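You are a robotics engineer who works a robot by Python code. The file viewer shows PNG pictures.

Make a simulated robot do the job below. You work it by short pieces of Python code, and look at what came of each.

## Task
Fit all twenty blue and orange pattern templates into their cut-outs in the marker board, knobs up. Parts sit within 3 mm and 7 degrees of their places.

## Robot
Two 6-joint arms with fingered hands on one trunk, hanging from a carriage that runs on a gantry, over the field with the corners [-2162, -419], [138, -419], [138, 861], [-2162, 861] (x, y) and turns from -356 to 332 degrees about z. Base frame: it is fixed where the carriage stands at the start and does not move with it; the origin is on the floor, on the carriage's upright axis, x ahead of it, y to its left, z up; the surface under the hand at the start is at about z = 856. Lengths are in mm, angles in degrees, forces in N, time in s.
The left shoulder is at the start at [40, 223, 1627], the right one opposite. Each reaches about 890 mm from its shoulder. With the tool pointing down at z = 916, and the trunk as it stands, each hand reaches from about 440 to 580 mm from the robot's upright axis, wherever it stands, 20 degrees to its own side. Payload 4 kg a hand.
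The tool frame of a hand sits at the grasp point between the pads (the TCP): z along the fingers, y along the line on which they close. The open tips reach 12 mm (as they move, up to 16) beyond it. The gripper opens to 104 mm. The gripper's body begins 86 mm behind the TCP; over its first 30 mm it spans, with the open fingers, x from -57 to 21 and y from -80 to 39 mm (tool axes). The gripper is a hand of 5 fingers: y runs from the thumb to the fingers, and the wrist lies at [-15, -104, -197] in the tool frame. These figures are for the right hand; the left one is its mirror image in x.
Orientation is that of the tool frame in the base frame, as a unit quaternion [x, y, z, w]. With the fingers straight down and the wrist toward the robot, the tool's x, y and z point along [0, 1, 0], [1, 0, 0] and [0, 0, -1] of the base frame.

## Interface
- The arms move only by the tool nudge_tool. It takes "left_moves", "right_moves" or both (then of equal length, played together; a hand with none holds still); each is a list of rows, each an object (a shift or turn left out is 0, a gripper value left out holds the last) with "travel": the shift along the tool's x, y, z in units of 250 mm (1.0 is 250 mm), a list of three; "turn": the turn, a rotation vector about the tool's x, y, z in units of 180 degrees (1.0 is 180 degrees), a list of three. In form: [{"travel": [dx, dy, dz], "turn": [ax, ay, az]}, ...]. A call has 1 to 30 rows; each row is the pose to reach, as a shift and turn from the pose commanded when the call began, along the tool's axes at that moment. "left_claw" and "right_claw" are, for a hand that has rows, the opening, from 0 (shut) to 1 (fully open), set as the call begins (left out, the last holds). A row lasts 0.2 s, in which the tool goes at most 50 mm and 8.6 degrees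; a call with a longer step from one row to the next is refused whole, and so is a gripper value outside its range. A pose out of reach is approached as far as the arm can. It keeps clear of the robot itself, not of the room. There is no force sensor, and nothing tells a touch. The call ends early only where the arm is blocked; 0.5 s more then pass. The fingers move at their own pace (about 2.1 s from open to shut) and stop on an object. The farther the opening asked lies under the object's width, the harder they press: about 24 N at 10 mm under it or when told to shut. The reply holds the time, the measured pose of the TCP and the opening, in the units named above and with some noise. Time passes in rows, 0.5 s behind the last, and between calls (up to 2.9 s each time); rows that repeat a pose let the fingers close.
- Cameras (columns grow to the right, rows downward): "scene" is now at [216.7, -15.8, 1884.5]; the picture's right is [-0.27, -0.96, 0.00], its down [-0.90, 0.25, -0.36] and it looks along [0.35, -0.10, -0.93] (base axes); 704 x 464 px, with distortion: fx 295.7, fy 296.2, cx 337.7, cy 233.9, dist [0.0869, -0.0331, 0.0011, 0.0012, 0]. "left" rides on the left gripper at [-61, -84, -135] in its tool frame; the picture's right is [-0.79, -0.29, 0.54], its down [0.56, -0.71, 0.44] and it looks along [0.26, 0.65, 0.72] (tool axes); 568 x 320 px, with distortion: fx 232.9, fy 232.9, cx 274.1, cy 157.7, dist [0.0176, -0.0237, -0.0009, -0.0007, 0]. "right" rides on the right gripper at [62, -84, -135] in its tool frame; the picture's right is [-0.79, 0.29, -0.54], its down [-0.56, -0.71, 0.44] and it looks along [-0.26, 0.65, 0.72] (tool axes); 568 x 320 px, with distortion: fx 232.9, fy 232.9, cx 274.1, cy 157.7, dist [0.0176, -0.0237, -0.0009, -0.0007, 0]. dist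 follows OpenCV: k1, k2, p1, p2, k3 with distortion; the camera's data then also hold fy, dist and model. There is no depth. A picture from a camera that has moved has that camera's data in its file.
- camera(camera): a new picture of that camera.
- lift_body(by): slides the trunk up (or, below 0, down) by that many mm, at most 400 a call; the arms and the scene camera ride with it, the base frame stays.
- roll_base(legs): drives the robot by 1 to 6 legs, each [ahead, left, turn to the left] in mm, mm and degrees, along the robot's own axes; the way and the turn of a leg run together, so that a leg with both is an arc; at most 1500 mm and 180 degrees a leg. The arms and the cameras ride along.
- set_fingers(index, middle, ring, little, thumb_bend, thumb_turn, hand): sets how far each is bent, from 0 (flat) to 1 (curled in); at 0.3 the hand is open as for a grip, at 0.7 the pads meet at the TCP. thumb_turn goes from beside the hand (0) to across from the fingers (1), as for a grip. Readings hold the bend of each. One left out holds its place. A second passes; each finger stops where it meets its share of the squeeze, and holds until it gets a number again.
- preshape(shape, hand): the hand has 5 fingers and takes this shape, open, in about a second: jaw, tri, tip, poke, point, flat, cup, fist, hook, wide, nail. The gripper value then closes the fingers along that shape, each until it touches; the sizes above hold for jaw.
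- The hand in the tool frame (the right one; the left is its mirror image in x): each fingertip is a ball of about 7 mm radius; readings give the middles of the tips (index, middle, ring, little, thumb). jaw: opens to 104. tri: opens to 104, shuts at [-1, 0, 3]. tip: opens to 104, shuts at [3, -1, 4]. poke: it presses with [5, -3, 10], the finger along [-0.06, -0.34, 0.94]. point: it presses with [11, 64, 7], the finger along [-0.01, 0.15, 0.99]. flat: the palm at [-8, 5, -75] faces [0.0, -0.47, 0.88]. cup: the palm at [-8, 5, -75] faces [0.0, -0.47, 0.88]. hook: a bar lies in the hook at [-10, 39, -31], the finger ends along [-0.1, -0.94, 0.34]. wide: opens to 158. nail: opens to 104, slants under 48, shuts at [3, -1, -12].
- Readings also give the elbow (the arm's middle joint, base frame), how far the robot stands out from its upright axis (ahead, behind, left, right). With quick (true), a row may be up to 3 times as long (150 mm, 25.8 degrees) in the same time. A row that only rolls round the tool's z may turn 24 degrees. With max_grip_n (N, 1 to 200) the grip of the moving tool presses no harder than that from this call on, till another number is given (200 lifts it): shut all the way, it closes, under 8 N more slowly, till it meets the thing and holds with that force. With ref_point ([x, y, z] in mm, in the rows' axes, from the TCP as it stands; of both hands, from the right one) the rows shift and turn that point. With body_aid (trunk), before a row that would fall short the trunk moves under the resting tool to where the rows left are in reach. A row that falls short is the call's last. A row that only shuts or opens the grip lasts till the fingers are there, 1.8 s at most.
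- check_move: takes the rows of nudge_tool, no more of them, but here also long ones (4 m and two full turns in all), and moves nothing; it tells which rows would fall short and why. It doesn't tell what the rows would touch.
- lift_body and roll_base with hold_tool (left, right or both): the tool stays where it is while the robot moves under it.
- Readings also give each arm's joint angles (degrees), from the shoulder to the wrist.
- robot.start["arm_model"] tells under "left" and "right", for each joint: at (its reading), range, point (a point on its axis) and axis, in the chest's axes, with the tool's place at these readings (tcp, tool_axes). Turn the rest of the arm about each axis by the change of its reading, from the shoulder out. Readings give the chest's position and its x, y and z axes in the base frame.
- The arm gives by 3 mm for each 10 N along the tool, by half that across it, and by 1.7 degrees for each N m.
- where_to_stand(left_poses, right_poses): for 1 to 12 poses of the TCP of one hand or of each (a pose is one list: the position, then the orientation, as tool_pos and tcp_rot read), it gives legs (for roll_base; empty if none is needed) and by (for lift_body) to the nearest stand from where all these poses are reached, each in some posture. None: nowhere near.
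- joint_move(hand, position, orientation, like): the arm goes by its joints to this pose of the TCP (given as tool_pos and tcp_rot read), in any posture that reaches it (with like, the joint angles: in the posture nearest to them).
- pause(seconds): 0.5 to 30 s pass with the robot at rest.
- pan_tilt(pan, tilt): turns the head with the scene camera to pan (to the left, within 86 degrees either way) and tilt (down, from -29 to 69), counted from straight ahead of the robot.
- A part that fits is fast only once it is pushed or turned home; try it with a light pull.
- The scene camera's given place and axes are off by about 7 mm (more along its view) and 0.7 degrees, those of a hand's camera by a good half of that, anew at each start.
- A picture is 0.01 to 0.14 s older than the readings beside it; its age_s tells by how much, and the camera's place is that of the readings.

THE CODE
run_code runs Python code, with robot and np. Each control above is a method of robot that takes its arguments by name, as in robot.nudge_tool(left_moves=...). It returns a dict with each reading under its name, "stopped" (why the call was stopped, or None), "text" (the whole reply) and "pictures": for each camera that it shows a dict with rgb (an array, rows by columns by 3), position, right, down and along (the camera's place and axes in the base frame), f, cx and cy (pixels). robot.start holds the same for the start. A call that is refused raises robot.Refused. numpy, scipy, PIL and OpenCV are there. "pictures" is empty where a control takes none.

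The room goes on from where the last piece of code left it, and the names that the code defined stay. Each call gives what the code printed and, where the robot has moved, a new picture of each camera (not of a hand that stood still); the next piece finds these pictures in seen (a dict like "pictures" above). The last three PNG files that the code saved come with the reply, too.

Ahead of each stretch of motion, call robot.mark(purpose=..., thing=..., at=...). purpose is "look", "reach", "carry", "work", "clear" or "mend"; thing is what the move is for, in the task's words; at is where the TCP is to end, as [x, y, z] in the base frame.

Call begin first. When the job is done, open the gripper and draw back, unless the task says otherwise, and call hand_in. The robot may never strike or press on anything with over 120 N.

Request:
begin()

```text
The code runs in /workdir/runs/start0.
t: 0.0
left_tool_pos: [604.2, 151.4, 1047.2]
left_tcp_rot: [0.707, 0.707, 0.0, 0.0]
left_opening: 103.9
left_shape: jaw
left_bend: [0.3, 0.3, 0.3, 0.3, 0.3, 0.98]
left_fingertips: [[-11.7, 57.9, 2.6], [10.0, 58.9, 4.1], [31.1, 59.2, 0.0], [55.0, 55.1, -18.0], [0.3, -59.7, 2.2]]
left_joint angles: [22.5, -12.4, 0.0, 55.2, -18.2, -41.8, 10.6]
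left_elbow: [195.7, 146.2, 1326.7]
right_tool_pos: [529.2, -322.2, 1174.6]
right_tcp_rot: [0.707, 0.707, 0.0, 0.0]
right_opening: 103.6
right_shape: jaw
right_bend: [0.3, 0.3, 0.3, 0.3, 0.3, 0.98]
right_fingertips: [[10.6, 58.5, 2.7], [-10.4, 59.1, 3.6], [-31.1, 59.2, 0.7], [-55.2, 55.6, -17.8], [-0.1, -58.8, 2.1]]
right_joint angles: [8.7, 9.3, 0.0, 100.9, 8.6, -72.5, 1.8]
right_elbow: [120.7, -278.8, 1296.8]
trunk travel left (down, up): [-800.0, 0.0]
robot x, y, heading: [-4.1, -1.5, -0.1]
stands out: [680.0, 94.0, 289.0, 384.0]
chest position: [-0.2, 0.9, 1626.8]
chest axes: [[1.0, 0.0, 0.0], [0.0, 1.0, 0.0], [0.0, 0.0, 1.0]]
head pan, tilt: [-15.6, 68.8]
at 0 s; pictures: scene, right, left
```

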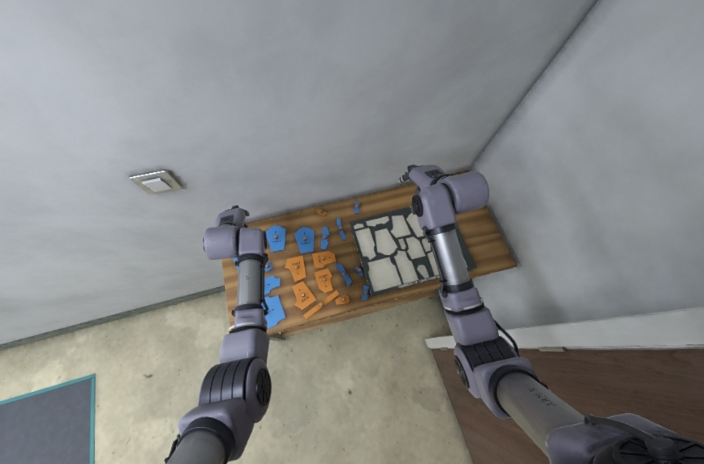

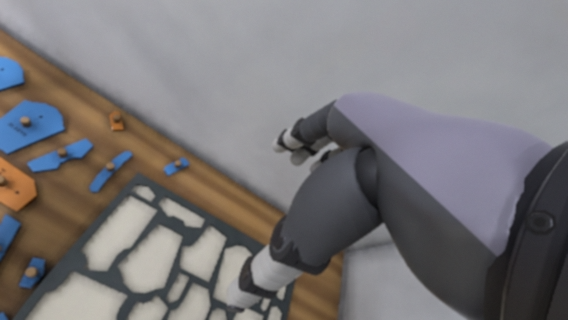

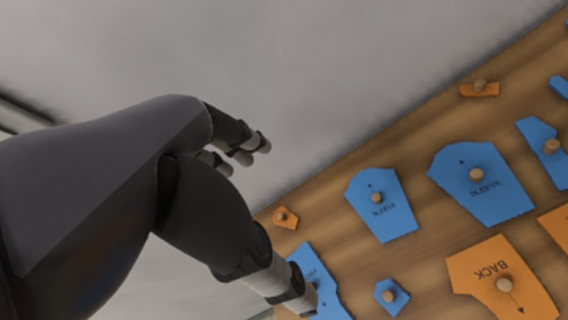

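```python
import os, json, cv2, time
from PIL import Image
print(os.getcwd(), os.listdir('.'))
s=robot.start
print(s.keys())
for k,v in s.items():
    if k not in('pictures','text'): print(k,v)
for c,p in s['pictures'].items():
    print(c,{k:(v if k!='rgb' else v.shape) for k,v in p.items()})
im=s['pictures']['scene']['rgb']
Image.fromarray(im[160:350,200:540]).resize((340*4,190*4),Image.LANCZOS).save('a.png')
print([m for m in dir(robot) if not m.startswith('_')])
```

```text
/workdir/runs/start0 ['now.json', '.link', '.new', '.mark', '.shown', 'printed.txt', 'pics']
dict_keys(['stopped', 'text', 't', 'left_tool_pos', 'left_tcp_rot', 'left_opening', 'left_shape', 'left_bend', 'left_fingertips', 'left_joint angles', 'left_elbow', 'right_tool_pos', 'right_tcp_rot', 'right_opening', 'right_shape', 'right_bend', 'right_fingertips', 'right_joint angles', 'right_elbow', 'trunk travel left (down, up)', 'robot x, y, heading', 'stands out', 'chest position', 'chest axes', 'head pan, tilt', 'pictures', 'arm_model'])
stopped None
t 0.0
left_tool_pos [604.2, 151.4, 1047.2]
left_tcp_rot [0.707, 0.707, 0.0, 0.0]
left_opening 103.9
left_shape jaw
left_bend [0.3, 0.3, 0.3, 0.3, 0.3, 0.98]
left_fingertips [[-11.7, 57.9, 2.6], [10.0, 58.9, 4.1], [31.1, 59.2, 0.0], [55.0, 55.1, -18.0], [0.3, -59.7, 2.2]]
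left_joint angles [22.5, -12.4, 0.0, 55.2, -18.2, -41.8, 10.6]
left_elbow [195.7, 146.2, 1326.7]
right_tool_pos [529.2, -322.2, 1174.6]
right_tcp_rot [0.707, 0.707, 0.0, 0.0]
right_opening 103.6
right_shape jaw
right_bend [0.3, 0.3, 0.3, 0.3, 0.3, 0.98]
right_fingertips [[10.6, 58.5, 2.7], [-10.4, 59.1, 3.6], [-31.1, 59.2, 0.7], [-55.2, 55.6, -17.8], [-0.1, -58.8, 2.1]]
right_joint angles [8.7, 9.3, 0.0, 100.9, 8.6, -72.5, 1.8]
right_elbow [120.7, -278.8, 1296.8]
trunk travel left (down, up) [-800.0, 0.0]
robot x, y, heading [-4.1, -1.5, -0.1]
stands out [680.0, 94.0, 289.0, 384.0]
chest position [-0.2, 0.9, 1626.8]
chest axes [[1.0, 0.0, 0.0], [0.0, 1.0, 0.0], [0.0, 0.0, 1.0]]
head pan, tilt [-15.6, 68.8]
arm_model {'left': {'at': [22.51, -12.43, 0.0, 55.17, -18.22, -41.8, 10.63], 'range': [[-66.0, 170.0], [-23.0, 147.0], [0.0, 0.0], [2.0, 144.0], [-164.0, 164.0], [-115.0, 115.0], [-172.0, 172.0]], 'point': [[40.0, 152.4, 0.0], [40.0, 223.0, 0.0], [78.6, 200.8, -93.1], [196.6, 148.9, -298.8], [286.0, 131.4, -347.7], [499.3, 167.1, -383.0], [532.4, 167.1, -427.0]], 'axis': [[0.0, -1.0, 0.0], [0.9238, 0.0, 0.3829], [0.0, 0.0, 0.0], [-0.0824, -0.9766, 0.1989], [-0.9718, 0.123, 0.201], [-0.1473, -0.9828, -0.1109], [-0.6018, 0.0001, 0.7986]], 'slides': [False, False, False, False, False, False, False], 'tcp': [603.8, 152.1, -580.3], 'tool_axes': [[0.0, 1.0, -0.0001], [1.0, 0.0, 0.0], [0.0, -0.0001, -1.0]]}, 'right': {'at': [8.72, 9.29, 0.0, 100.89, 8.57, -72.48, 1.84], 'range': [[-66.0, 170.0], [-23.0, 147.0], [0.0, 0.0], [2.0, 144.0], [-164.0, 164.0], [-115.0, 115.0], [-172.0, 172.0]], 'point': [[40.0, -152.3, 0.0], [40.0, -223.0, 0.0], [55.4, -239.7, -100.7], [121.4, -278.6, -331.1], [224.6, -280.3, -326.3], [424.2, -336.5, -255.1], [457.3, -336.5, -299.0]], 'axis': [[0.0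, -1.0, 0.0], [-0.9884, 0.0, -0.1516], [0.0, 0.0, 0.0], [-0.0245, -0.9869, 0.1596], [0.9424, 0.0305, 0.3332], [0.0255, -0.9995, 0.0193], [0.6018, 0.0, -0.7986]], 'slides': [False, False, False, False, False, False, False], 'tcp': [528.6, -321.5, -452.3], 'tool_axes': [[0.0001, 1.0, 0.0], [1.0, -0.0001, 0.0], [0.0, 0.0, -1.0]]}}
scene {'position': array([ 216.7,  -15.8, 1884.5]), 'right': array([-0.2686, -0.9632,  0.    ]), 'down': array([-0.8978,  0.2504, -0.3624]), 'along': array([ 0.349 , -0.0973, -0.932 ]), 'f': 295.7, 'cx': 337.7, 'cy': 233.9, 'fy': 296.2, 'dist': array([ 0.0869, -0.0331,  0.0011,  0.0012,  0.    ]), 'model': 'radial', 'age_s': 0.018, 'rgb': (464, 704, 3)}
right {'position': array([ 443.5, -258.9, 1310.4]), 'right': array([ 0.2878, -0.7895,  0.5422]), 'down': array([-0.7063, -0.5572, -0.4367]), 'along': array([ 0.6468, -0.2573, -0.7179]), 'f': 232.9, 'cx': 274.1, 'cy': 157.7, 'fy': 232.9, 'dist': array([ 0.0176, -0.0237, -0.0009, -0.0007,  0.    ]), 'model': 'radial', 'age_s': 0.036, 'rgb': (320, 568, 3)}
left {'position': array([ 520.9,   90.4, 1180.9]), 'right': array([-0.288 , -0.79  , -0.5412]), 'down': array([-0.7074,  0.5564, -0.4359]), 'along': array([ 0.6455,  0.2574, -0.7191]), 'f': 232.9, 'cx': 274.1, 'cy': 157.7, 'fy': 232.9, 'dist': array([ 0.0176, -0.0237, -0.0009, -0.0007,  0.    ]), 'model': 'radial', 'age_s': 0.037, 'rgb': (320, 568, 3)}
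['Refused', 'start']
at 0 s; pictures: a.png
```

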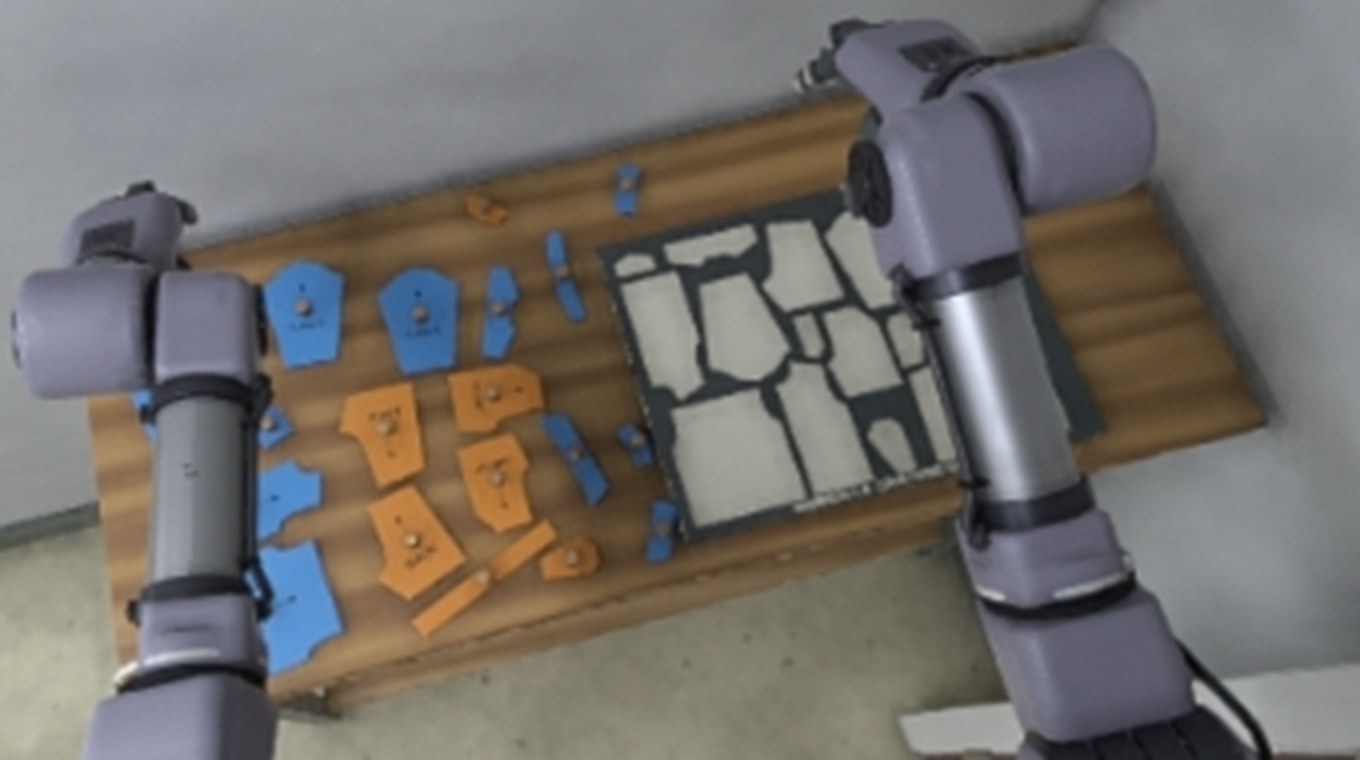

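```python
lib = r'''
import numpy as np, cv2, pickle, os
from PIL import Image, ImageDraw
from scipy.spatial.transform import Rotation as Rot
def camR(p):
    R=np.stack([np.array(p['right'],float),np.array(p['down'],float),np.array(p['along'],float)],1)
    u,s,vt=np.linalg.svd(R); return u@vt
def proj(p,P):
    P=np.asarray(P,float); sh=P.shape[:-1]
    q=(P.reshape(-1,3)-np.array(p['position'],float))@camR(p)
    z=np.where(q[:,2]>1e-3,q[:,2],np.nan)
    x=q[:,0]/z; y=q[:,1]/z
    k1,k2,p1,p2,k3=p['dist']; r2=x*x+y*y
    r2=np.where(r2>2.6,np.nan,r2)
    d=1+k1*r2+k2*r2*r2+k3*r2**3
    xd=x*d+2*p1*x*y+p2*(r2+2*x*x); yd=y*d+p1*(r2+2*y*y)+2*p2*x*y
    return np.stack([p['f']*xd+p['cx'],p['fy']*yd+p['cy']],-1).reshape(sh+(2,))
def ray(p,uv):
    uv=np.asarray(uv,float); sh=uv.shape[:-1]; uv=uv.reshape(-1,2)
    xd=(uv[:,0]-p['cx'])/p['f']; yd=(uv[:,1]-p['cy'])/p['fy']
    x=xd.copy(); y=yd.copy(); k1,k2,p1,p2,k3=p['dist']
    for i in range(30):
        r2=x*x+y*y; d=1+k1*r2+k2*r2*r2+k3*r2**3
        x=(xd-2*p1*x*y-p2*(r2+2*x*x))/d; y=(yd-p1*(r2+2*y*y)-2*p2*x*y)/d
    v=np.stack([x,y,np.ones_like(x)],-1)@camR(p).T
    v/=np.linalg.norm(v,axis=1,keepdims=True)
    return v.reshape(sh+(3,))
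def hit(p,uv,z):
    v=ray(p,uv); c=np.array(p['position'],float)
    t=(z-c[2])/v[...,2]
    return c+v*t[...,None]
def ortho(p,z,x0,x1,y0,y1,s=1.0,interp=cv2.INTER_CUBIC,img=None):
    # rows: x from x1 down to x0 ; cols: y from y1 down to y0 ; s px per mm
    H=int(round((x1-x0)*s)); W=int(round((y1-y0)*s))
    X=x1-(np.arange(H)+0.5)/s; Y=y1-(np.arange(W)+0.5)/s
    P=np.stack([np.repeat(X[:,None],W,1),np.repeat(Y[None],H,0),np.full((H,W),float(z))],-1)
    uv=np.nan_to_num(proj(p,P),nan=-100).astype(np.float32)
    return cv2.remap(p['rgb'] if img is None else img,uv[...,0],uv[...,1],interp,borderValue=0)
def grid(im,x0,x1,y0,y1,s,step=50,col=(255,255,0),lines=False):
    im=np.ascontiguousarray(im.copy())
    for x in range(int(np.ceil(x0/step))*step,int(x1)+1,step):
        r=int(round((x1-x)*s)); cv2.line(im,(0,r),(im.shape[1] if lines else 8,r),col,1); cv2.putText(im,str(x),(10,r+4),0,0.4,col,1,cv2.LINE_AA)
    for y in range(int(np.ceil(y0/step))*step,int(y1)+1,step):
        c=int(round((y1-y)*s)); cv2.line(im,(c,0),(c,im.shape[0] if lines else 8),col,1); cv2.putText(im,str(y),(c-12,20),0,0.4,col,1,cv2.LINE_AA)
    return im
def save(im,name):
    Image.fromarray(np.ascontiguousarray(im)).save(name)
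def up(im,k):
    return cv2.resize(im,None,fx=k,fy=k,interpolation=cv2.INTER_CUBIC)
'''
open('lib.py','w').write(lib); exec(lib)
P0=robot.start['pictures']
box=(250,800,-620,520)
save(grid(ortho(P0['scene'],856,*box,1.3),*box,1.3),'a.png')
save(grid(ortho(P0['left'],856,*box,1.3),*box,1.3),'b.png')
save(grid(ortho(P0['right'],856,*box,1.3),*box,1.3),'c.png')
print(os.listdir('pics'))
```

```text
['001_scene.png', '001_right.png', '000_scene.png', '000_left.json', '001_right.json', '000_left.png', '000_scene.json', '000_right.png', '001_left.png', '001_left.json', '001_scene.json', '000_right.json']
at 0 s; pictures: a.png, b.png, c.png
```

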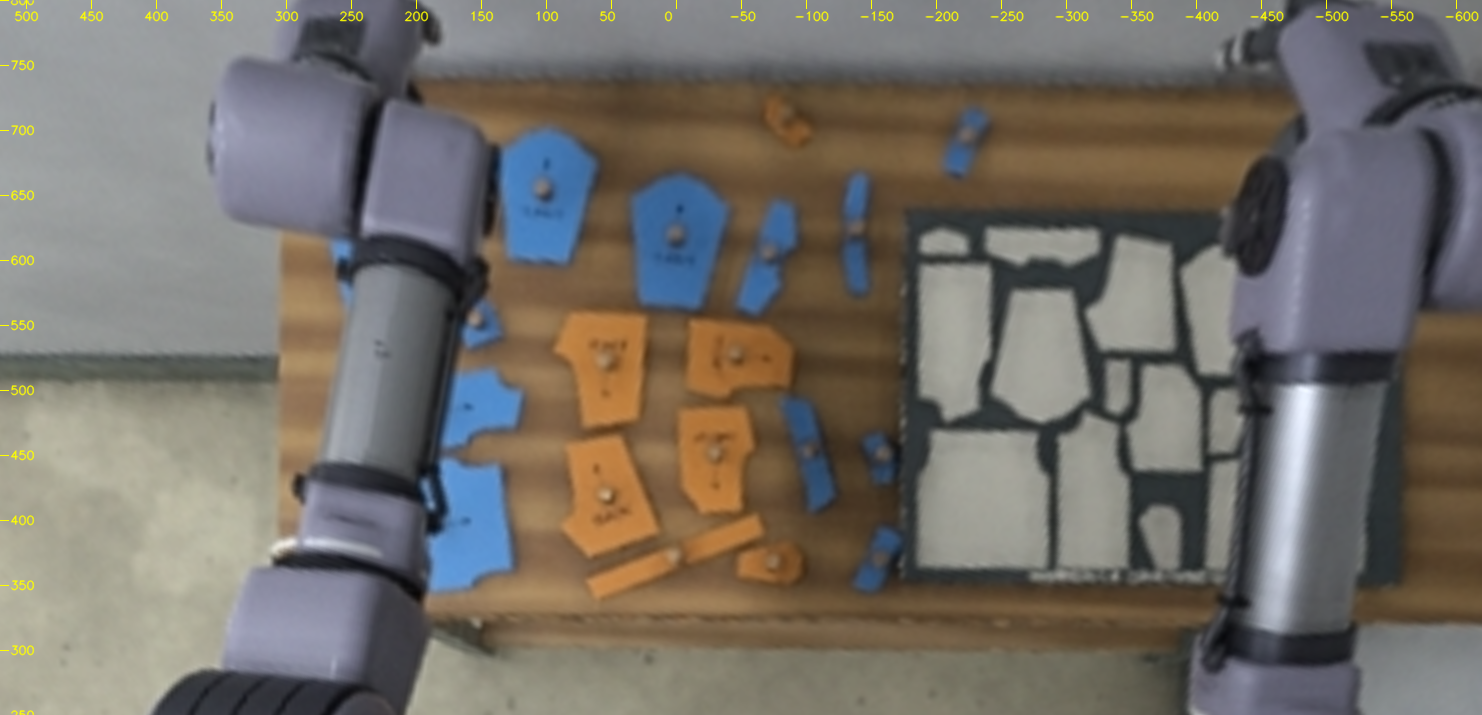

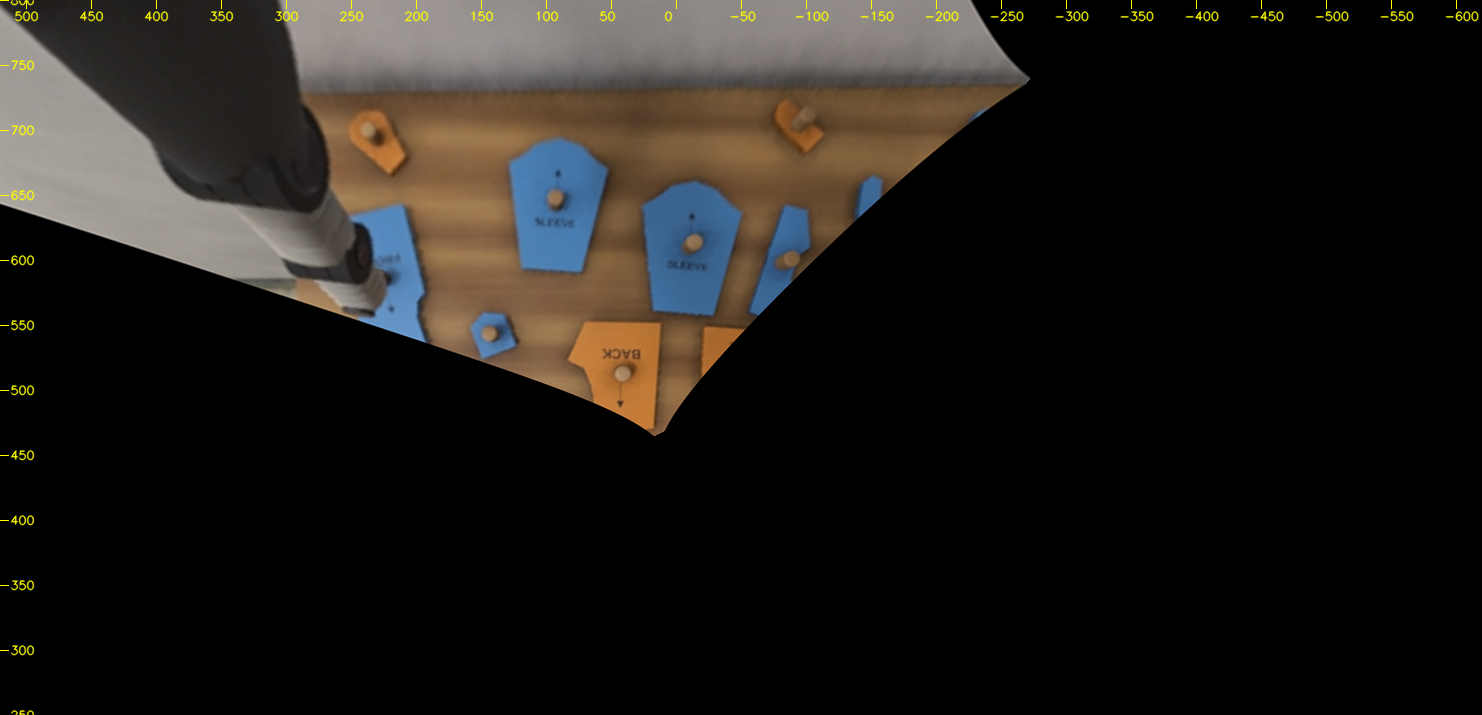

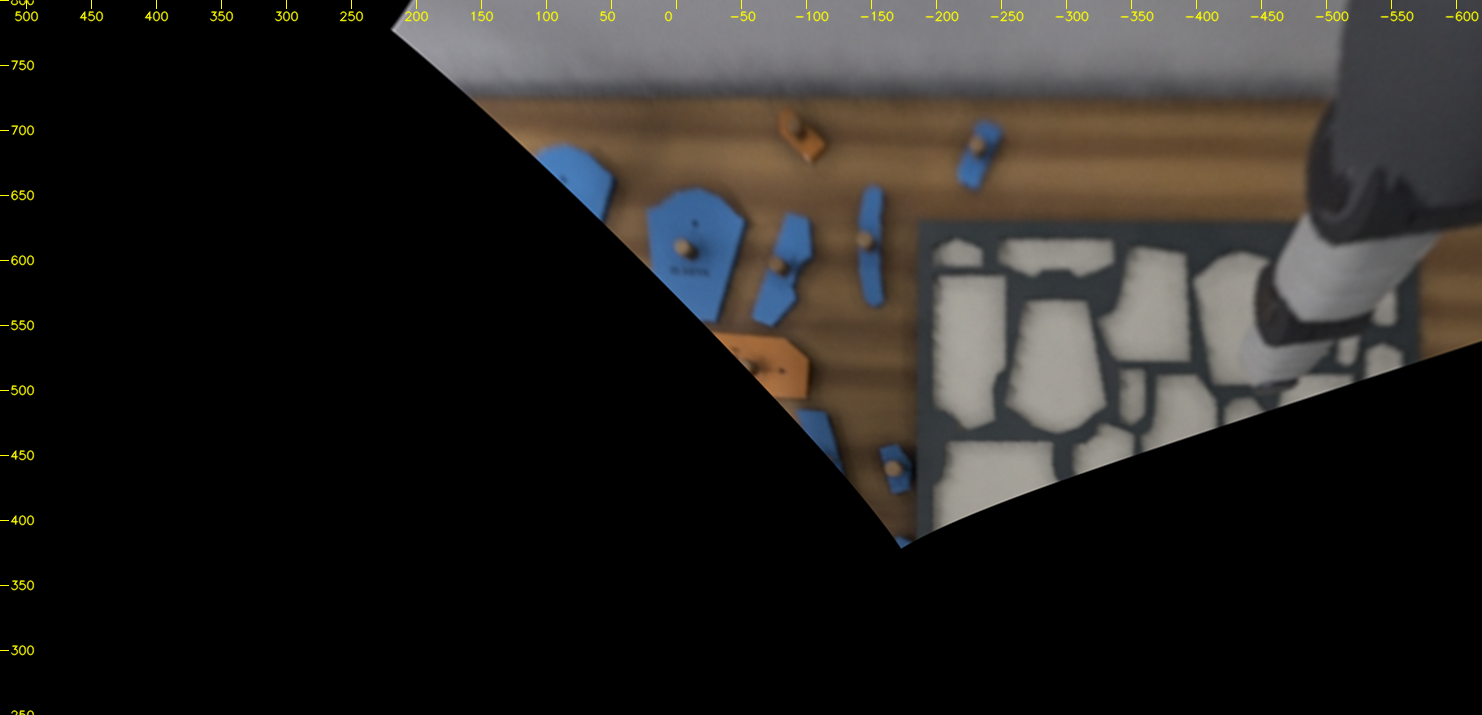

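```python
lib2 = r'''
AM=robot.start['arm_model']
IDX=[0,1,3,4,5,6]
def rodr(a,t):
    K=np.array([[0,-a[2],a[1]],[a[2],0,-a[0]],[-a[1],a[0],0]])
    return np.eye(3)+np.sin(t)*K+(1-np.cos(t))*K@K
class Arm:
    def __init__(s,side):
        m=AM[side]; s.side=side
        s.q0=np.array(m['at'])[IDX]; s.rng=np.array(m['range'])[IDX]
        s.pt=np.array(m['point'])[IDX]; s.ax=np.array(m['axis'])[IDX]; s.ax=s.ax/np.linalg.norm(s.ax,axis=1,keepdims=True)
        s.tcp=np.array(m['tcp']); R=np.array(m['tool_axes']).T; u,_,vt=np.linalg.svd(R); s.R=u@vt
    def fk(s,q):
        R=np.eye(3); t=np.zeros(3); pts=[]; axs=[]
        for i in range(6):
            pts.append(R@s.pt[i]+t); axs.append(R@s.ax[i])
            Ri=rodr(s.ax[i],np.radians(q[i]-s.q0[i]))
            t=t+R@(s.pt[i]-Ri@s.pt[i]); R=R@Ri
        return R@s.tcp+t,R@s.R,np.array(pts),np.array(axs)
    def jac(s,q):
        p,R,pts,axs=s.fk(q)
        return p,R,np.vstack([np.cross(axs,p-pts).T,axs.T*200])
    def ik(s,p,R,q,it=40,clip=True):
        q=np.array(q,float)
        for k in range(it):
            pc,Rc,J=s.jac(q)
            e=np.r_[p-pc,200*Rot.from_matrix(R@Rc.T).as_rotvec()]
            n=np.linalg.norm(e)
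            if n<0.05: break
            dq=J.T@np.linalg.solve(J@J.T+(4+0.2*n)*np.eye(6),e)
            m=np.abs(dq).max()
            if m>0.4: dq*=0.4/m
            q=q+np.degrees(dq)
            if clip: q=np.clip(q,s.rng[:,0],s.rng[:,1])
        return q,n
ARM={'left':Arm('left'),'right':Arm('right')}
RD=np.array([[0,1,0],[1,0,0],[0,0,-1.]])
def Rz(d): return rodr([0,0,1],np.radians(d))
def Rx(d): return rodr([1,0,0],np.radians(d))
def Ry(d): return rodr([0,1,0],np.radians(d))
def Rdown(yaw): return Rz(yaw)@RD
def avgpic(cam,n=6):
    ps=[robot.camera(camera=cam)['pictures'][cam] for i in range(n)]
    p=dict(ps[0])
    p['rgb']=np.clip(np.mean([q['rgb'].astype(np.float32) for q in ps],0)+0.5,0,255).astype(np.uint8)
    for k in('position','right','down','along'): p[k]=np.mean([q[k] for q in ps],0)
    p['all']=[{k:q[k] for k in('position','right','down','along')} for q in ps]
    return p,ps
'''
open('lib2.py','w').write(lib2); exec(lib2)
r=robot.camera(camera='right'); print(r['text']); print(r.keys())
A={}
for c in('scene','left','right'):
    A[c],ps=avgpic(c,6)
    print(c,np.std([q['position'] for q in ps],0),np.std([q['along'] for q in ps],0), np.std([q['rgb'].astype(float) for q in ps],0).mean())
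for uv in [(470,167),(517,265),(279,334),(220,240),(426,340),(700,312),(440,348),(0,347),(224,289)]:
    print(uv,hit(A['scene'],uv,856).round(),hit(A['scene'],uv,0).round())
save(up(A['scene']['rgb'],2),'a.png');save(up(A['left']['rgb'],2.5),'b.png');save(up(A['right']['rgb'],2.5),'c.png')
```

```text
taken
dict_keys(['stopped', 'text', 'taken', 'pictures'])
scene [2.84217094e-14 1.77635684e-15 0.00000000e+00] [0. 0. 0.] 0.6681771168202378
left [0.00000000e+00 1.42108547e-14 2.27373675e-13] [1.11022302e-16 0.00000000e+00 0.00000000e+00] 3.454319283528978
right [0.00000000e+00 5.68434189e-14 2.27373675e-13] [1.11022302e-16 5.55111512e-17 1.11022302e-16] 6.015764895208207
(470, 167) [ 736. -710.  856.] [ 1169. -1289.     0.]
(517, 265) [ 322. -694.  856.] [  410. -1259.    -0.]
(279, 334) [317. 155. 856.] [400. 298.   0.]
(220, 240) [695. 298. 856.] [1093.  560.    0.]
(426, 340) [ 173. -299.  856.] [ 136. -534.    0.]
(700, 312) [   32. -1171.   856.] [ -121. -2132.     0.]
(440, 348) [ 140. -332.  856.] [  76. -596.    0.]
(0, 347) [523. 988. 856.] [ 778. 1823.    0.]
(224, 289) [512. 308. 856.] [757. 577.   0.]
at 0 s; pictures: a.png, b.png, c.png
```

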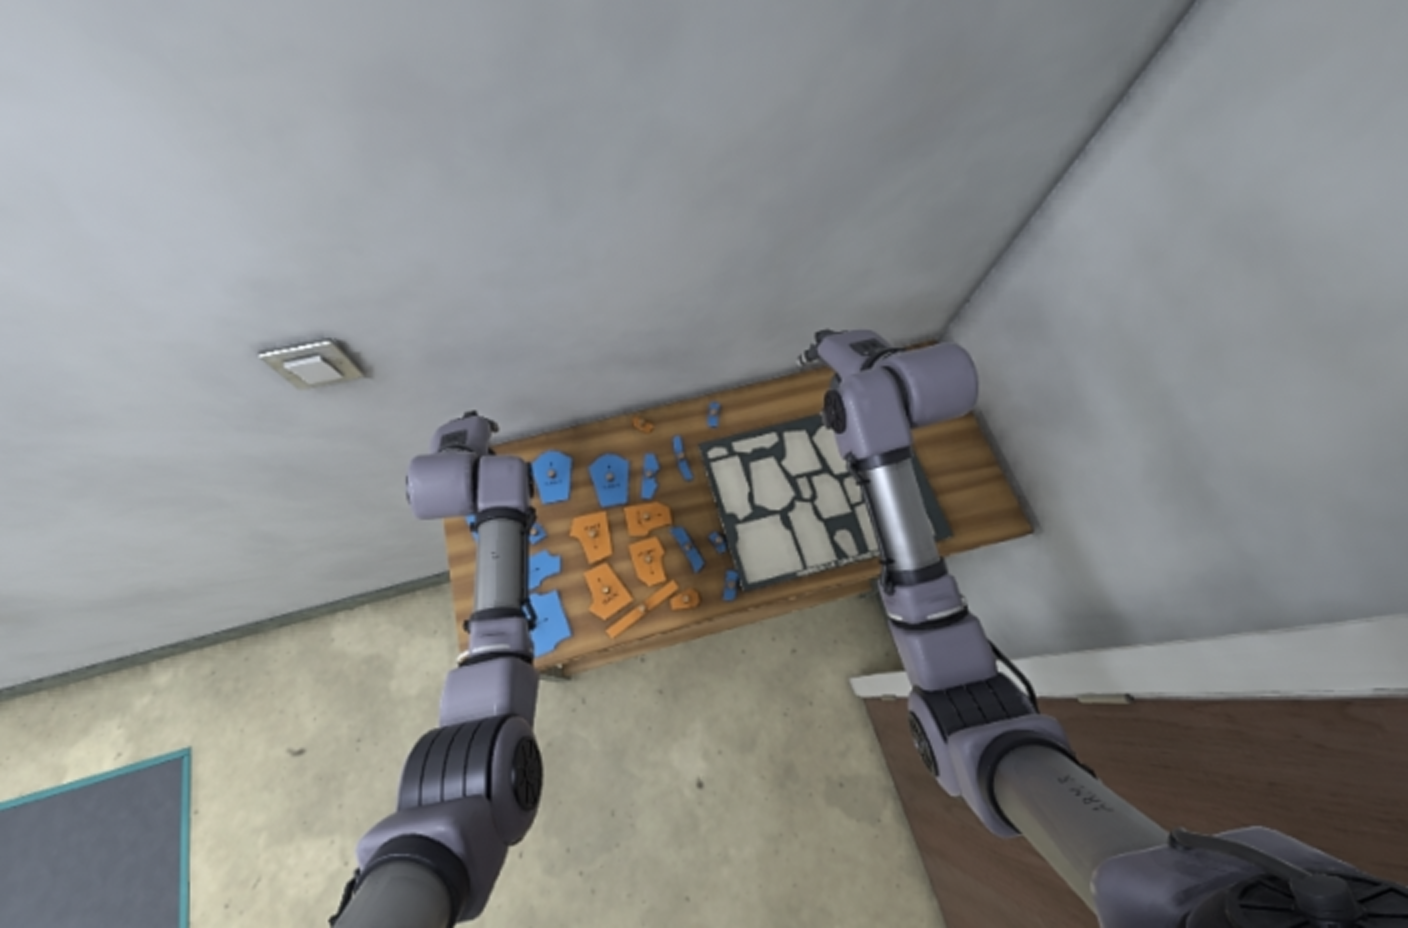

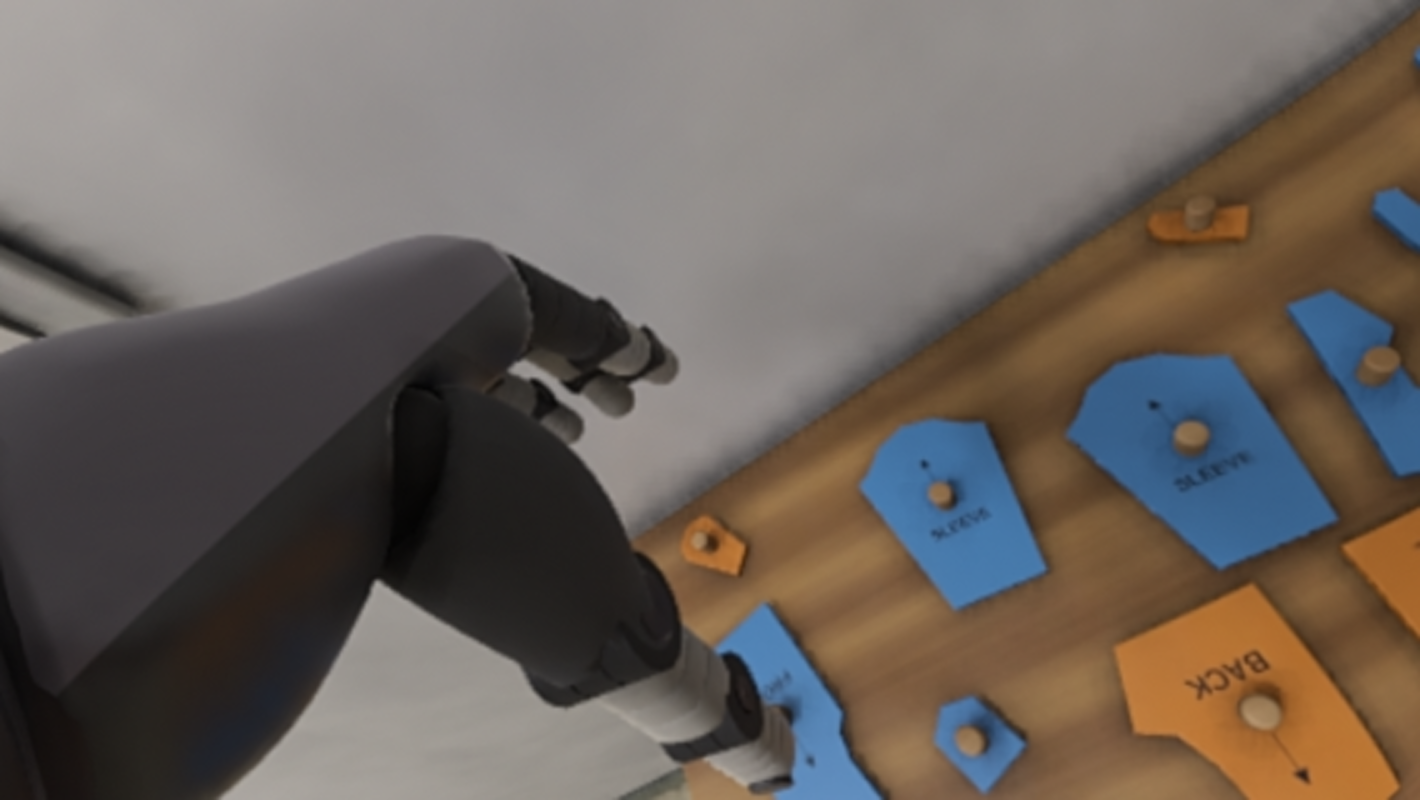

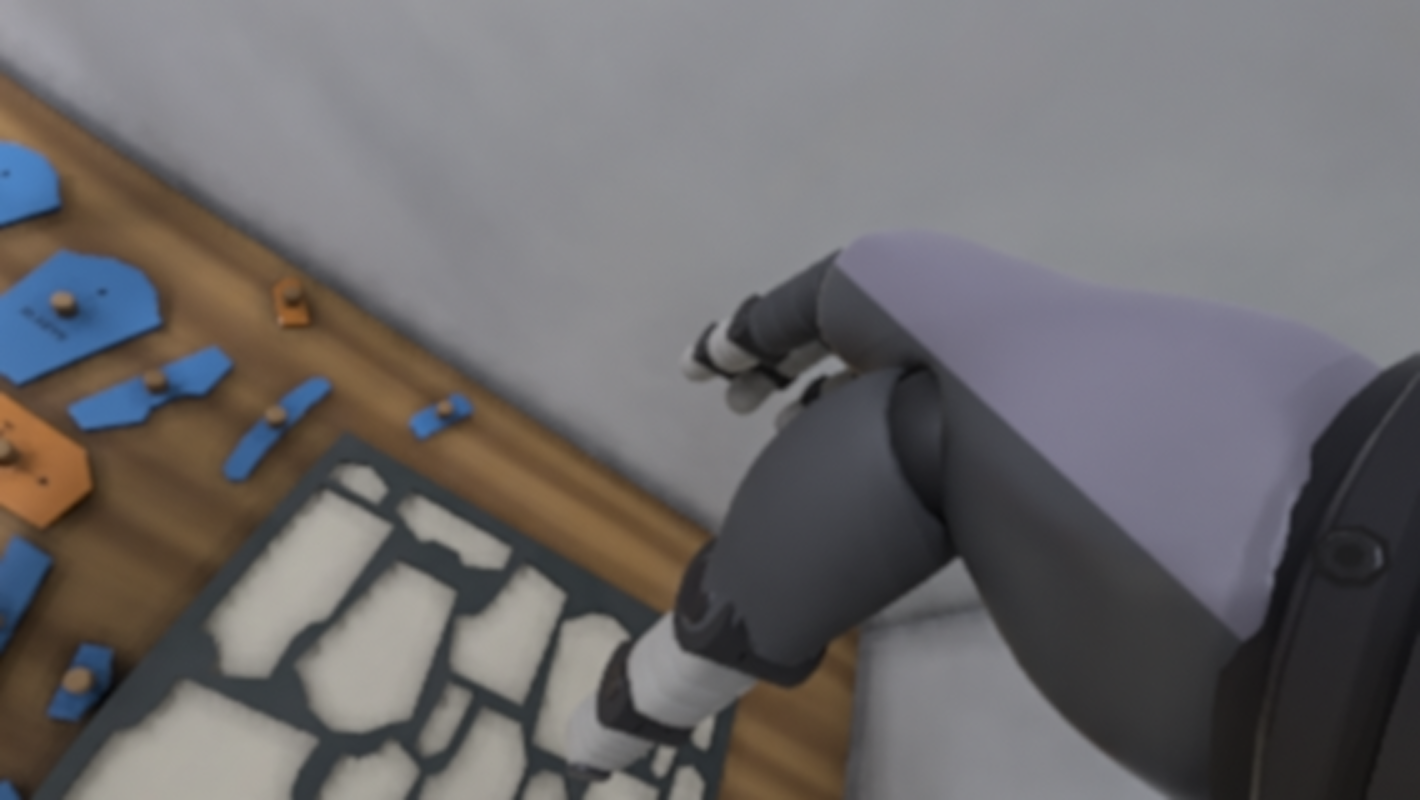

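```python
v=ray(A['scene'],(157,181)); c=A['scene']['position']; print('switch',c+v*(745-c[0])/v[0])
a=ARM['right']
def yawrange(a,p,q0=None):
    # p in chest frame
    best=None
    q,n=a.ik(p,Rdown(0),a.q0 if q0 is None else q0,it=80)
    if n>0.5: return None
    out=[]
    for sg in(-1,1):
        qq=q.copy(); y=0
        while abs(y)<270:
            q2,n=a.ik(p,Rdown(y+sg*10),qq)
            if n>0.5 or np.abs(q2-qq).max()>45: break
            y+=sg*10; qq=q2
        out.append(y)
    return out
t0=time.time()
for cz in(1550,1480,1400,1320):
    print('chest z',cz)
    for x in(250,330,410,490,570):
        print(x,[ (y,yawrange(a,np.array([x,y,875-cz]))) for y in(150,0,-150,-300,-450)])
print(time.time()-t0)
```

```text
switch [ 745.          327.69707431 1194.85133426]
chest z 1550
250 [(150, None), (0, None), (-150, [-40, 170]), (-300, [-170, 170]), (-450, [-180, 150])]
330 [(150, None), (0, None), (-150, [-60, 180]), (-300, [-170, 170]), (-450, [-180, 100])]
410 [(150, None), (0, None), (-150, [-120, 130]), (-300, [-140, 110]), (-450, [-130, 60])]
490 [(150, None), (0, None), (-150, [-70, 80]), (-300, [-90, 60]), (-450, [-80, 20])]
570 [(150, None), (0, None), (-150, [-30, 40]), (-300, [-40, 20]), (-450, None)]
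chest z 1480
250 [(150, None), (0, None), (-150, None), (-300, [-150, 140]), (-450, [-170, 160])]
330 [(150, None), (0, None), (-150, [0, 140]), (-300, [-160, 140]), (-450, [-180, 160])]
410 [(150, None), (0, None), (-150, [-20, 180]), (-300, [-170, 170]), (-450, [-170, 100])]
490 [(150, None), (0, None), (-150, [-110, 120]), (-300, [-130, 100]), (-450, [-120, 60])]
570 [(150, None), (0, None), (-150, [-70, 70]), (-300, [-80, 60]), (-450, [-80, 20])]
chest z 1400
250 [(150, None), (0, None), (-150, None), (-300, [-130, 120]), (-450, [-130, 140])]
330 [(150, None), (0, None), (-150, None), (-300, [-130, 120]), (-450, [-130, 120])]
410 [(150, None), (0, None), (-150, None), (-300, [-130, 110]), (-450, [-140, 120])]
490 [(150, None), (0, None), (-150, [-10, 180]), (-300, [-170, 170]), (-450, [-150, 90])]
570 [(150, None), (0, None), (-150, [-100, 100]), (-300, [-110, 90]), (-450, [-110, 50])]
chest z 1320
250 [(150, None), (0, None), (-150, None), (-300, [-120, 120]), (-450, None)]
330 [(150, None), (0, None), (-150, None), (-300, [-110, 110]), (-450, None)]
410 [(150, None), (0, None), (-150, None), (-300, [-110, 100]), (-450, [-110, 110])]
490 [(150, None), (0, None), (-150, None), (-300, [-120, 100]), (-450, [-130, 100])]
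570 [(150, None), (0, None), (-150, [-20, 130]), (-300, [-140, 110]), (-450, [-130, 70])]
6.17529034614563
at 0 s; pictures: none, as the robot has not moved
```

```python
lib3 = r'''
def rodrN(a,t):
    K=np.array([[0,-a[2],a[1]],[a[2],0,-a[0]],[-a[1],a[0],0]])
    return np.eye(3)+np.sin(t)[:,None,None]*K+(1-np.cos(t))[:,None,None]*(K@K)
def fkN(s,q):
    N=len(q); R=np.tile(np.eye(3),(N,1,1)); t=np.zeros((N,3)); pts=[]; axs=[]
    for i in range(6):
        pts.append(R@s.pt[i]+t); axs.append(R@s.ax[i])
        Ri=rodrN(s.ax[i],np.radians(q[:,i]-s.q0[i]))
        t=t+np.einsum('nij,nj->ni',R,s.pt[i]-Ri@s.pt[i]); R=R@Ri
    return R@s.tcp+t,R@s.R,np.stack(pts,1),np.stack(axs,1)
def ikN(s,p,R,q,it=15,marg=3):
    q=np.array(q,float)
    for k in range(it+1):
        pc,Rc,pts,axs=fkN(s,q)
        e=np.concatenate([p-pc,200*Rot.from_matrix(R@Rc.transpose(0,2,1)).as_rotvec()],1)
        n=np.linalg.norm(e,axis=1)
        J=np.concatenate([np.cross(axs,pc[:,None]-pts),axs*200],2).transpose(0,2,1)
        if k==it or n.max()<0.05: break
        M=J@J.transpose(0,2,1)+(4+0.2*n)[:,None,None]*np.eye(6)
        dq=np.einsum('nji,nj->ni',J,np.linalg.solve(M,e[...,None])[...,0])
        m=np.abs(dq).max(1,keepdims=True); dq*=np.minimum(1,0.4/np.maximum(m,1e-9))
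        q=np.clip(q+np.degrees(dq),s.rng[:,0]+marg,s.rng[:,1]-marg)
    return q,n,J
'''
open('lib3.py','w').write(lib3); exec(lib3)
t0=time.time()
gx=np.arange(-100,781,40.); gy=np.arange(-900,101,40.)
GX,GY=np.meshgrid(gx,gy,indexing='ij')
MAP={}
a=ARM['right']
for cz in(1530,1480,1430,1380,1330):
    p=np.stack([GX.ravel(),GY.ravel(),np.full(GX.size,885.-cz)],1)
    az=np.round(np.degrees(np.arctan2(p[:,1]+223,p[:,0]-40))/10)*10
    az=np.clip(az,-90,30)
    q=np.tile(a.q0,(len(p),1))
    p0=np.array([529,-322,-452.])
    for f in np.linspace(0.1,1,10):
        q,n,J=ikN(a,p0+(p-p0)*f,rodrN([0,0,1],np.radians(az*f))@RD,q,it=4 if f<1 else 20)
    ok0=n<0.5; res=[]
    for sg in(-1,1):
        qq=q.copy(); ok=ok0.copy(); y=az.copy()
        for k in range(1,20):
            i=np.where(ok)[0]
            if not len(i): break
            q2,n,J=ikN(a,p[i],rodrN([0,0,1],np.radians(az[i]+sg*10*k))@RD,qq[i],it=6)
            g=(n<0.5)&(np.abs(q2-qq[i]).max(1)<35)&(q2[:,2]>14)
            ok[i]=g; qq[i[g]]=q2[g]; y[i[g]]=az[i[g]]+sg*10*k
        res.append(np.where(ok0,y,np.nan).reshape(GX.shape))
    MAP[cz]=res
print(time.time()-t0)
for cz in(1480,1380):
    print(cz); w=np.nan_to_num(MAP[cz][1]-MAP[cz][0])/10
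    print('     ',' '.join('%3d'%(y/10) for y in gy[::-1]))
    for i in range(len(gx))[::-1]: print('%5d'%gx[i],' '.join('%3d'%v for v in w[i,::-1]))
```

```text
3.396348237991333
1480
       10   6   2  -2  -6 -10 -14 -18 -22 -26 -30 -34 -38 -42 -46 -50 -54 -58 -62 -66 -70 -74 -78 -82 -86 -90
  780   0   0   0   0   0   0   0   0   0   0   0   0   0   0   0   0   0   0   0   0   0   0   0   0   0   0
  740   0   0   0   0   0   0   0   0   0   0   0   0   0   0   0   0   0   0   0   0   0   0   0   0   0   0
  700   0   0   0   0   0   0   0   0   0   0   0   0   0   0   0   0   0   0   0   0   0   0   0   0   0   0
  660   0   0   0   0   0   0   0   3   3   3   2   0   0   0   0   0   0   0   0   0   0   0   0   0   0   0
  620   0   0   0   2   7   8   9  10  10   9  10   9   7   6   1   0   0   0   0   0   0   0   0   0   0   0
  580   0   0   0   0   6   9  13  14  14  14  14  13  12  11   9   6   2   0   0   0   0   0   0   0   0   0
  540   0   0   0   0   0   9  13  18  19  18  18  17  16  15  13  11   9   5   0   0   0   0   0   0   0   0
  500   0   0   0   0   0  11  14  23  23  24  23  22  21  19  17  15  12  10   7   0   0   0   0   0   0   0
  460   0   0   0   0   0  13  15  20  32  32  30  28  26  24  21  19  16  13  11   7   0   0   0   0   0   0
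  420   0   0   0   0   0   0  17  19  31  31  32  33  32  30  27  22  19  17  14  10   7   0   0   0   0   0
  380   0   0   0   0   0   0  13  14  20  28  28  28  30  32  33  28  24  20  17  13  10   4   0   0   0   0
  340   0   0   0   0   0   0  11  12  16  26  26  27  28  28  30  32  29  23  19  16  12   8   1   0   0   0
  300   0   0   0   0   0   0  10  12  15  26  26  27  27  28  29  31  32  27  22  19  15  11   6   0   0   0
  260   0   0   0   0   0   0   0  11  15  26  27  27  27  28  29  30  31  31  19  15  12  10   7   0   0   0
  220   0   0   0   0   0   0   0  11  14  20  27  27  28  28  29  29  17  17  17  16  14  11   8   4   0   0
  180   0   0   0   0   0   0   9  11  15  20  28  28  28  29  28  14  14  14  14  16  19  12   9   5   0   0
  140   0   0   0   0   0   0  10  12  16  19  29  29  28  14  14  14  13  13  14  14  13  11  10   6   0   0
  100   0   0   0   0   0   0  11  12  14  21  30  14  16  14  13  12  12  12  12  14  14  11  12   7   0   0
   60   0   0   0   0   0   0  10  12   0   2  12  11  11  10  10   8   8   9   9  12  14  11   9   7   0   0
   20   0   0   0   0   0   0   0   0   0   0  10   9   8   8   7   6   6   0   0   9  14  11   9   7   1   0
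  -20   0   0   0   0   0   0   0   0   0   0   0   0   0   0   0   0   0   0   0   0   0  11   8   7   0   0
  -60   0   0   0   0   0   0   0   0   0   0   0   0   0   0   0   0   0   0   0   0   0  10   8   0   0   0
 -100   0   0   0   0   0   0   0   0   0   0   0   0   0   0   0   0   0   0   0   0   0   0   0   0   0   0
1380
       10   6   2  -2  -6 -10 -14 -18 -22 -26 -30 -34 -38 -42 -46 -50 -54 -58 -62 -66 -70 -74 -78 -82 -86 -90
  780   0   0   0   0   0   0   0   0   0   0   0   0   0   0   0   0   0   0   0   0   0   0   0   0   0   0
  740   0   0   0   0   0   0   0   0   0   0   0   0   0   0   0   0   0   0   0   0   0   0   0   0   0   0
  700   0   0   0   0   4   5   7   8   7   7   6   6   5   2   0   0   0   0   0   0   0   0   0   0   0   0
  660   0   0   0   0   5   8  12  12  13  12  12  11  10   9   7   5   0   0   0   0   0   0   0   0   0   0
  620   0   0   0   0   0   8  11  16  17  17  16  15  14  13  12  10   8   5   0   0   0   0   0   0   0   0
  580   0   0   0   0   0   0  12  22  21  21  21  20  19  17  16  14  12  10   6   0   0   0   0   0   0   0
  540   0   0   0   0   0   0  14  17  27  28  27  25  24  22  20  18  16  14  11   7   1   0   0   0   0   0
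  500   0   0   0   0   0   0  10  12  24  24  24  24  28  28  25  23  20  17  15  11   8   2   0   0   0   0
  460   0   0   0   0   0   0   0  10  13  22  22  22  23  24  25  28  24  21  18  14  11   7   0   0   0   0
  420   0   0   0   0   0   0   0   9  12  22  22  22  23  23  23  24  25  25  20  17  14  10   6   0   0   0
  380   0   0   0   0   0   0   0   9  11  16  22  22  22  22  23  23  24  24  25  20  16  13   9   3   0   0
  340   0   0   0   0   0   0   0   0  11  14  23  22  22  23  23  23  23  14  15  17  19  15  11   7   0   0
  300   0   0   0   0   0   0   0   0  10  14  23  23  23  23  14  12  10  10  11  22  16  13  14  10   4   0
  260   0   0   0   0   0   0   0   0  10  14  24  24  24  14  10   9   7   7   0   0  12  18  11   9   7   0
  220   0   0   0   0   0   0   0   0  11  14  19  25  12   9   7   7   7   0   0   0   0   0  11   9   7   0
  180   0   0   0   0   0   0   0   0   0  14  19  12  10   7   7   0   0   0   0   0   0   0   0   0   7   3
  140   0   0   0   0   0   0   0   0   0   3   4  10   7   6   5   0   0   0   0   0   0   0   0   0   8   4
  100   0   0   0   0   0   0   0   0   0   0   0   7   6   0   0   0   0   0   0   0   0   0   0   0   9   5
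   60   0   0   0   0   0   0   0   0   0   0   0   0   0   0   0   0   0   0   0   0   0   0   0   0   0   5
   20   0   0   0   0   0   0   0   0   0   0   0   0   0   0   0   0   0   0   0   0   0   0   0   0   0   5
  -20   0   0   0   0   0   0   0   0   0   0   0   0   0   0   0   0   0   0   0   0   0   0   0   0   0   0
  -60   0   0   0   0   0   0   0   0   0   0   0   0   0   0   0   0   0   0   0   0   0   0   0   0   0   0
 -100   0   0   0   0   0   0   0   0   0   0   0   0   0   0   0   0   0   0   0   0   0   0   0   0   0   0
at 0 s; pictures: none, as the robot has not moved
```

```python
lib4 = r'''
from scipy.spatial.transform import Slerp
from scipy.interpolate import CubicSpline, PchipInterpolator
def orth(R):
    u,_,vt=np.linalg.svd(R); return u@vt
def pose_of(r,h): return np.array(r[h+'_tool_pos'],float),Rot.from_quat(r[h+'_tcp_rot']).as_matrix()
def chest_of(r): return np.array(r['chest position'],float),orth(np.array(r['chest axes'],float).T)
def fk_of(r,h):
    c,C=chest_of(r); p,R,_,_=ARM[h].fk(np.array(r[h+'_joint angles'])[IDX]); return c+C@p,C@R
def torows(p0,R0,poses):
    return [{'travel':[float(v) for v in R0.T@(p-p0)/250],'turn':[float(v) for v in Rot.from_matrix(R0.T@R).as_rotvec()/np.pi]} for p,R in poses]
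def line(p0,R0,p1,R1,n):
    rv=Rot.from_matrix(R1@R0.T).as_rotvec(); out=[]
    for k in range(1,n+1):
        t=k/n; s=0.5*t+0.5*(3*t*t-2*t**3)
        out.append((p0+(p1-p0)*s,Rot.from_rotvec(rv*s).as_matrix()@R0))
    return out
def steps(p0,R0,poses):
    d=[];pp,RR=p0,R0
    for p,R in poses:
        d.append((np.linalg.norm(p-pp),np.degrees(Rot.from_matrix(R@RR.T).magnitude()))); pp,RR=p,R
    return np.array(d)
def ypr(R):
    return np.degrees(Rot.from_matrix(R@RD.T).as_euler('ZYX'))
def show(r,h='right'):
    p,R=pose_of(r,h); pf,Rf=fk_of(r,h)
    print('t',r['t'],'stopped',r['stopped'],h,'pos',p,'ypr',ypr(R).round(2),'| fk',pf.round(1),ypr(Rf).round(2),'| open',r[h+'_opening'],'q',r[h+'_joint angles'])
'''
open('lib4.py','w').write(lib4); exec(lib4)
LOG=[]; VIEWS=[]
def addview(name,cam,p,r,**kw):
    v=dict(p); v.update(name=name,cam=cam,read={k:x for k,x in r.items() if k not in('pictures','arm_model')},**kw); VIEWS.append(v); return v
for c in A: addview('start',c,A[c],robot.start)
pl,Rl=fk_of(robot.start,'left'); pr,Rr=fk_of(robot.start,'right')
Lp=line(pl,RD,np.array([420,270,1130.]),RD,7); Rp=line(pr,RD,np.array([425,-480,1050.]),RD,7)
print(steps(pl,RD,Lp).max(0),steps(pr,RD,Rp).max(0))
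r=robot.check_move(left_moves=torows(pl,RD,Lp),right_moves=torows(pr,RD,Rp)); print(r['text'])
```

```text
[41.43615922  0.        ] [40.36737432  0.        ]
left hand would fall short: row 1, 2, 3, 4, 5, 6, 7 (row 1: the arm would meet the robot's body; short by 16.0 mm and 0.0 degrees; another posture of the arm reaches the last pose; with body_aid the robot looks for a place from which the rows are in reach)
left fingertips at the last pose, as now bent (base frame): [[478.0, 258.0, 1127.0], [479.0, 279.0, 1126.0], [479.0, 300.0, 1130.0], [475.0, 324.0, 1148.0], [361.0, 269.0, 1128.0]]
right fingertips at the last pose, as now bent (base frame): [[483.0, -470.0, 1047.0], [484.0, -491.0, 1046.0], [484.0, -512.0, 1050.0], [480.0, -536.0, 1068.0], [366.0, -481.0, 1048.0]]
at 0 s; pictures: scene
```

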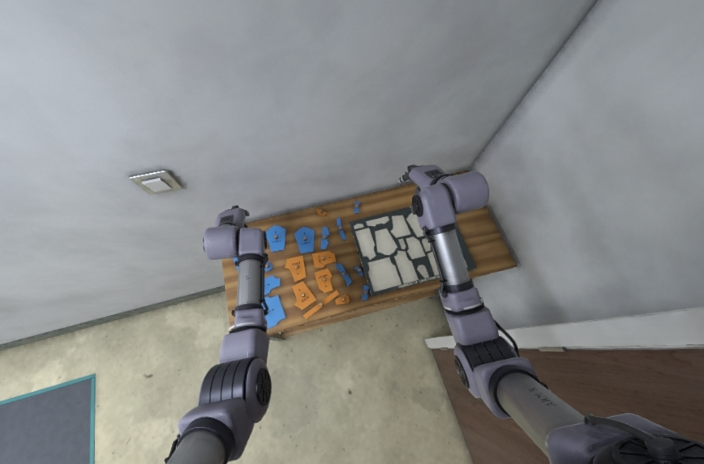

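```python
def bez(ctrl,R0,R1,n):
    from math import comb
    ctrl=np.array(ctrl,float); m=len(ctrl)-1; rv=Rot.from_matrix(R1@R0.T).as_rotvec(); out=[]
    for k in range(1,n+1):
        t=k/n; s=0.5*t+0.5*(3*t*t-2*t**3)
        out.append((sum(comb(m,i)*s**i*(1-s)**(m-i)*ctrl[i] for i in range(m+1)),Rot.from_rotvec(rv*s).as_matrix()@R0))
    return out
Lp=bez([pl,[590,270,1080],[430,300,1130.]],RD,RD,8); Rp=line(pr,RD,np.array([425,-480,1050.]),RD,8)
print(steps(pl,RD,Lp).max(0),steps(pr,RD,Rp).max(0))
q=ARM['left'].q0
for p,R in Lp:
    q,n=ARM['left'].ik(p-[0,0,1626.8],R,q); print(q.round(),round(n,2))
r=robot.check_move(left_moves=torows(pl,RD,Lp),right_moves=torows(pr,RD,Rp)); print(r['text'])
```

```text
[39.63389919  0.        ] [35.02288492  0.        ]
[ 21. -11.  59. -15. -44.   8.] 0.0
[ 19.  -8.  65. -11. -47.   5.] 0.01
[ 16.  -6.  73.  -7. -52.   2.] 0.02
[ 12.  -3.  81.  -3. -56.   1.] 0.02
[  6.  -0.  90.  -0. -60.   0.] 0.03
[  1.   2.  99.   2. -63.   0.] 0.02
[ -5.   5. 107.   4. -65.   2.] 0.01
[ -9.   7. 112.   5. -66.   3.] 0.0
every row is in reach
left fingertips at the last pose, as now bent (base frame): [[488.0, 288.0, 1127.0], [489.0, 309.0, 1126.0], [489.0, 330.0, 1130.0], [485.0, 354.0, 1148.0], [371.0, 299.0, 1128.0]]
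right fingertips at the last pose, as now bent (base frame): [[483.0, -470.0, 1047.0], [484.0, -491.0, 1046.0], [484.0, -512.0, 1050.0], [480.0, -536.0, 1068.0], [366.0, -481.0, 1048.0]]
at 0 s; pictures: scene
```

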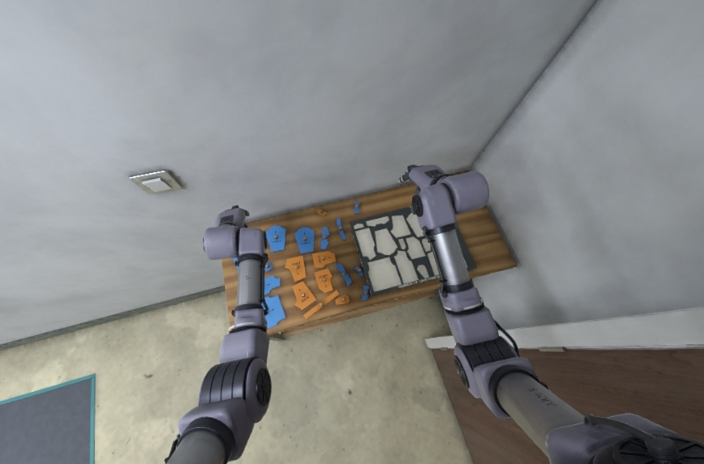

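```python
im=up(A['scene']['rgb'],4).copy()
c,C=chest_of(robot.start)
for h in('left','right'):
    p,R,pts,axs=ARM[h].fk(ARM[h].q0)
    for i,P in enumerate(list(pts)+[p]):
        uv=(proj(A['scene'],c+P)+0.5)*4-0.5
        if np.isfinite(uv).all(): cv2.circle(im,tuple(int(x) for x in uv),4,(255,0,0),-1); cv2.putText(im,str(i),tuple(int(x) for x in uv+5),0,0.6,(255,255,0),2)
    for d in range(-120,121,20):
        uv=(proj(A['scene'],c+pts[4]+axs[4]*d)+0.5)*4-0.5
        cv2.circle(im,tuple(int(x) for x in uv),2,(0,255,0),-1)
    for d in range(-60,61,20):
        uv=(proj(A['scene'],c+pts[4]+np.array([d,0,0]))+0.5)*4-0.5
        cv2.circle(im,tuple(int(x) for x in uv),2,(0,255,255),-1)
save(im[600:1500,750:2150],'a.png')
```

```text
at 0 s; pictures: a.png
```

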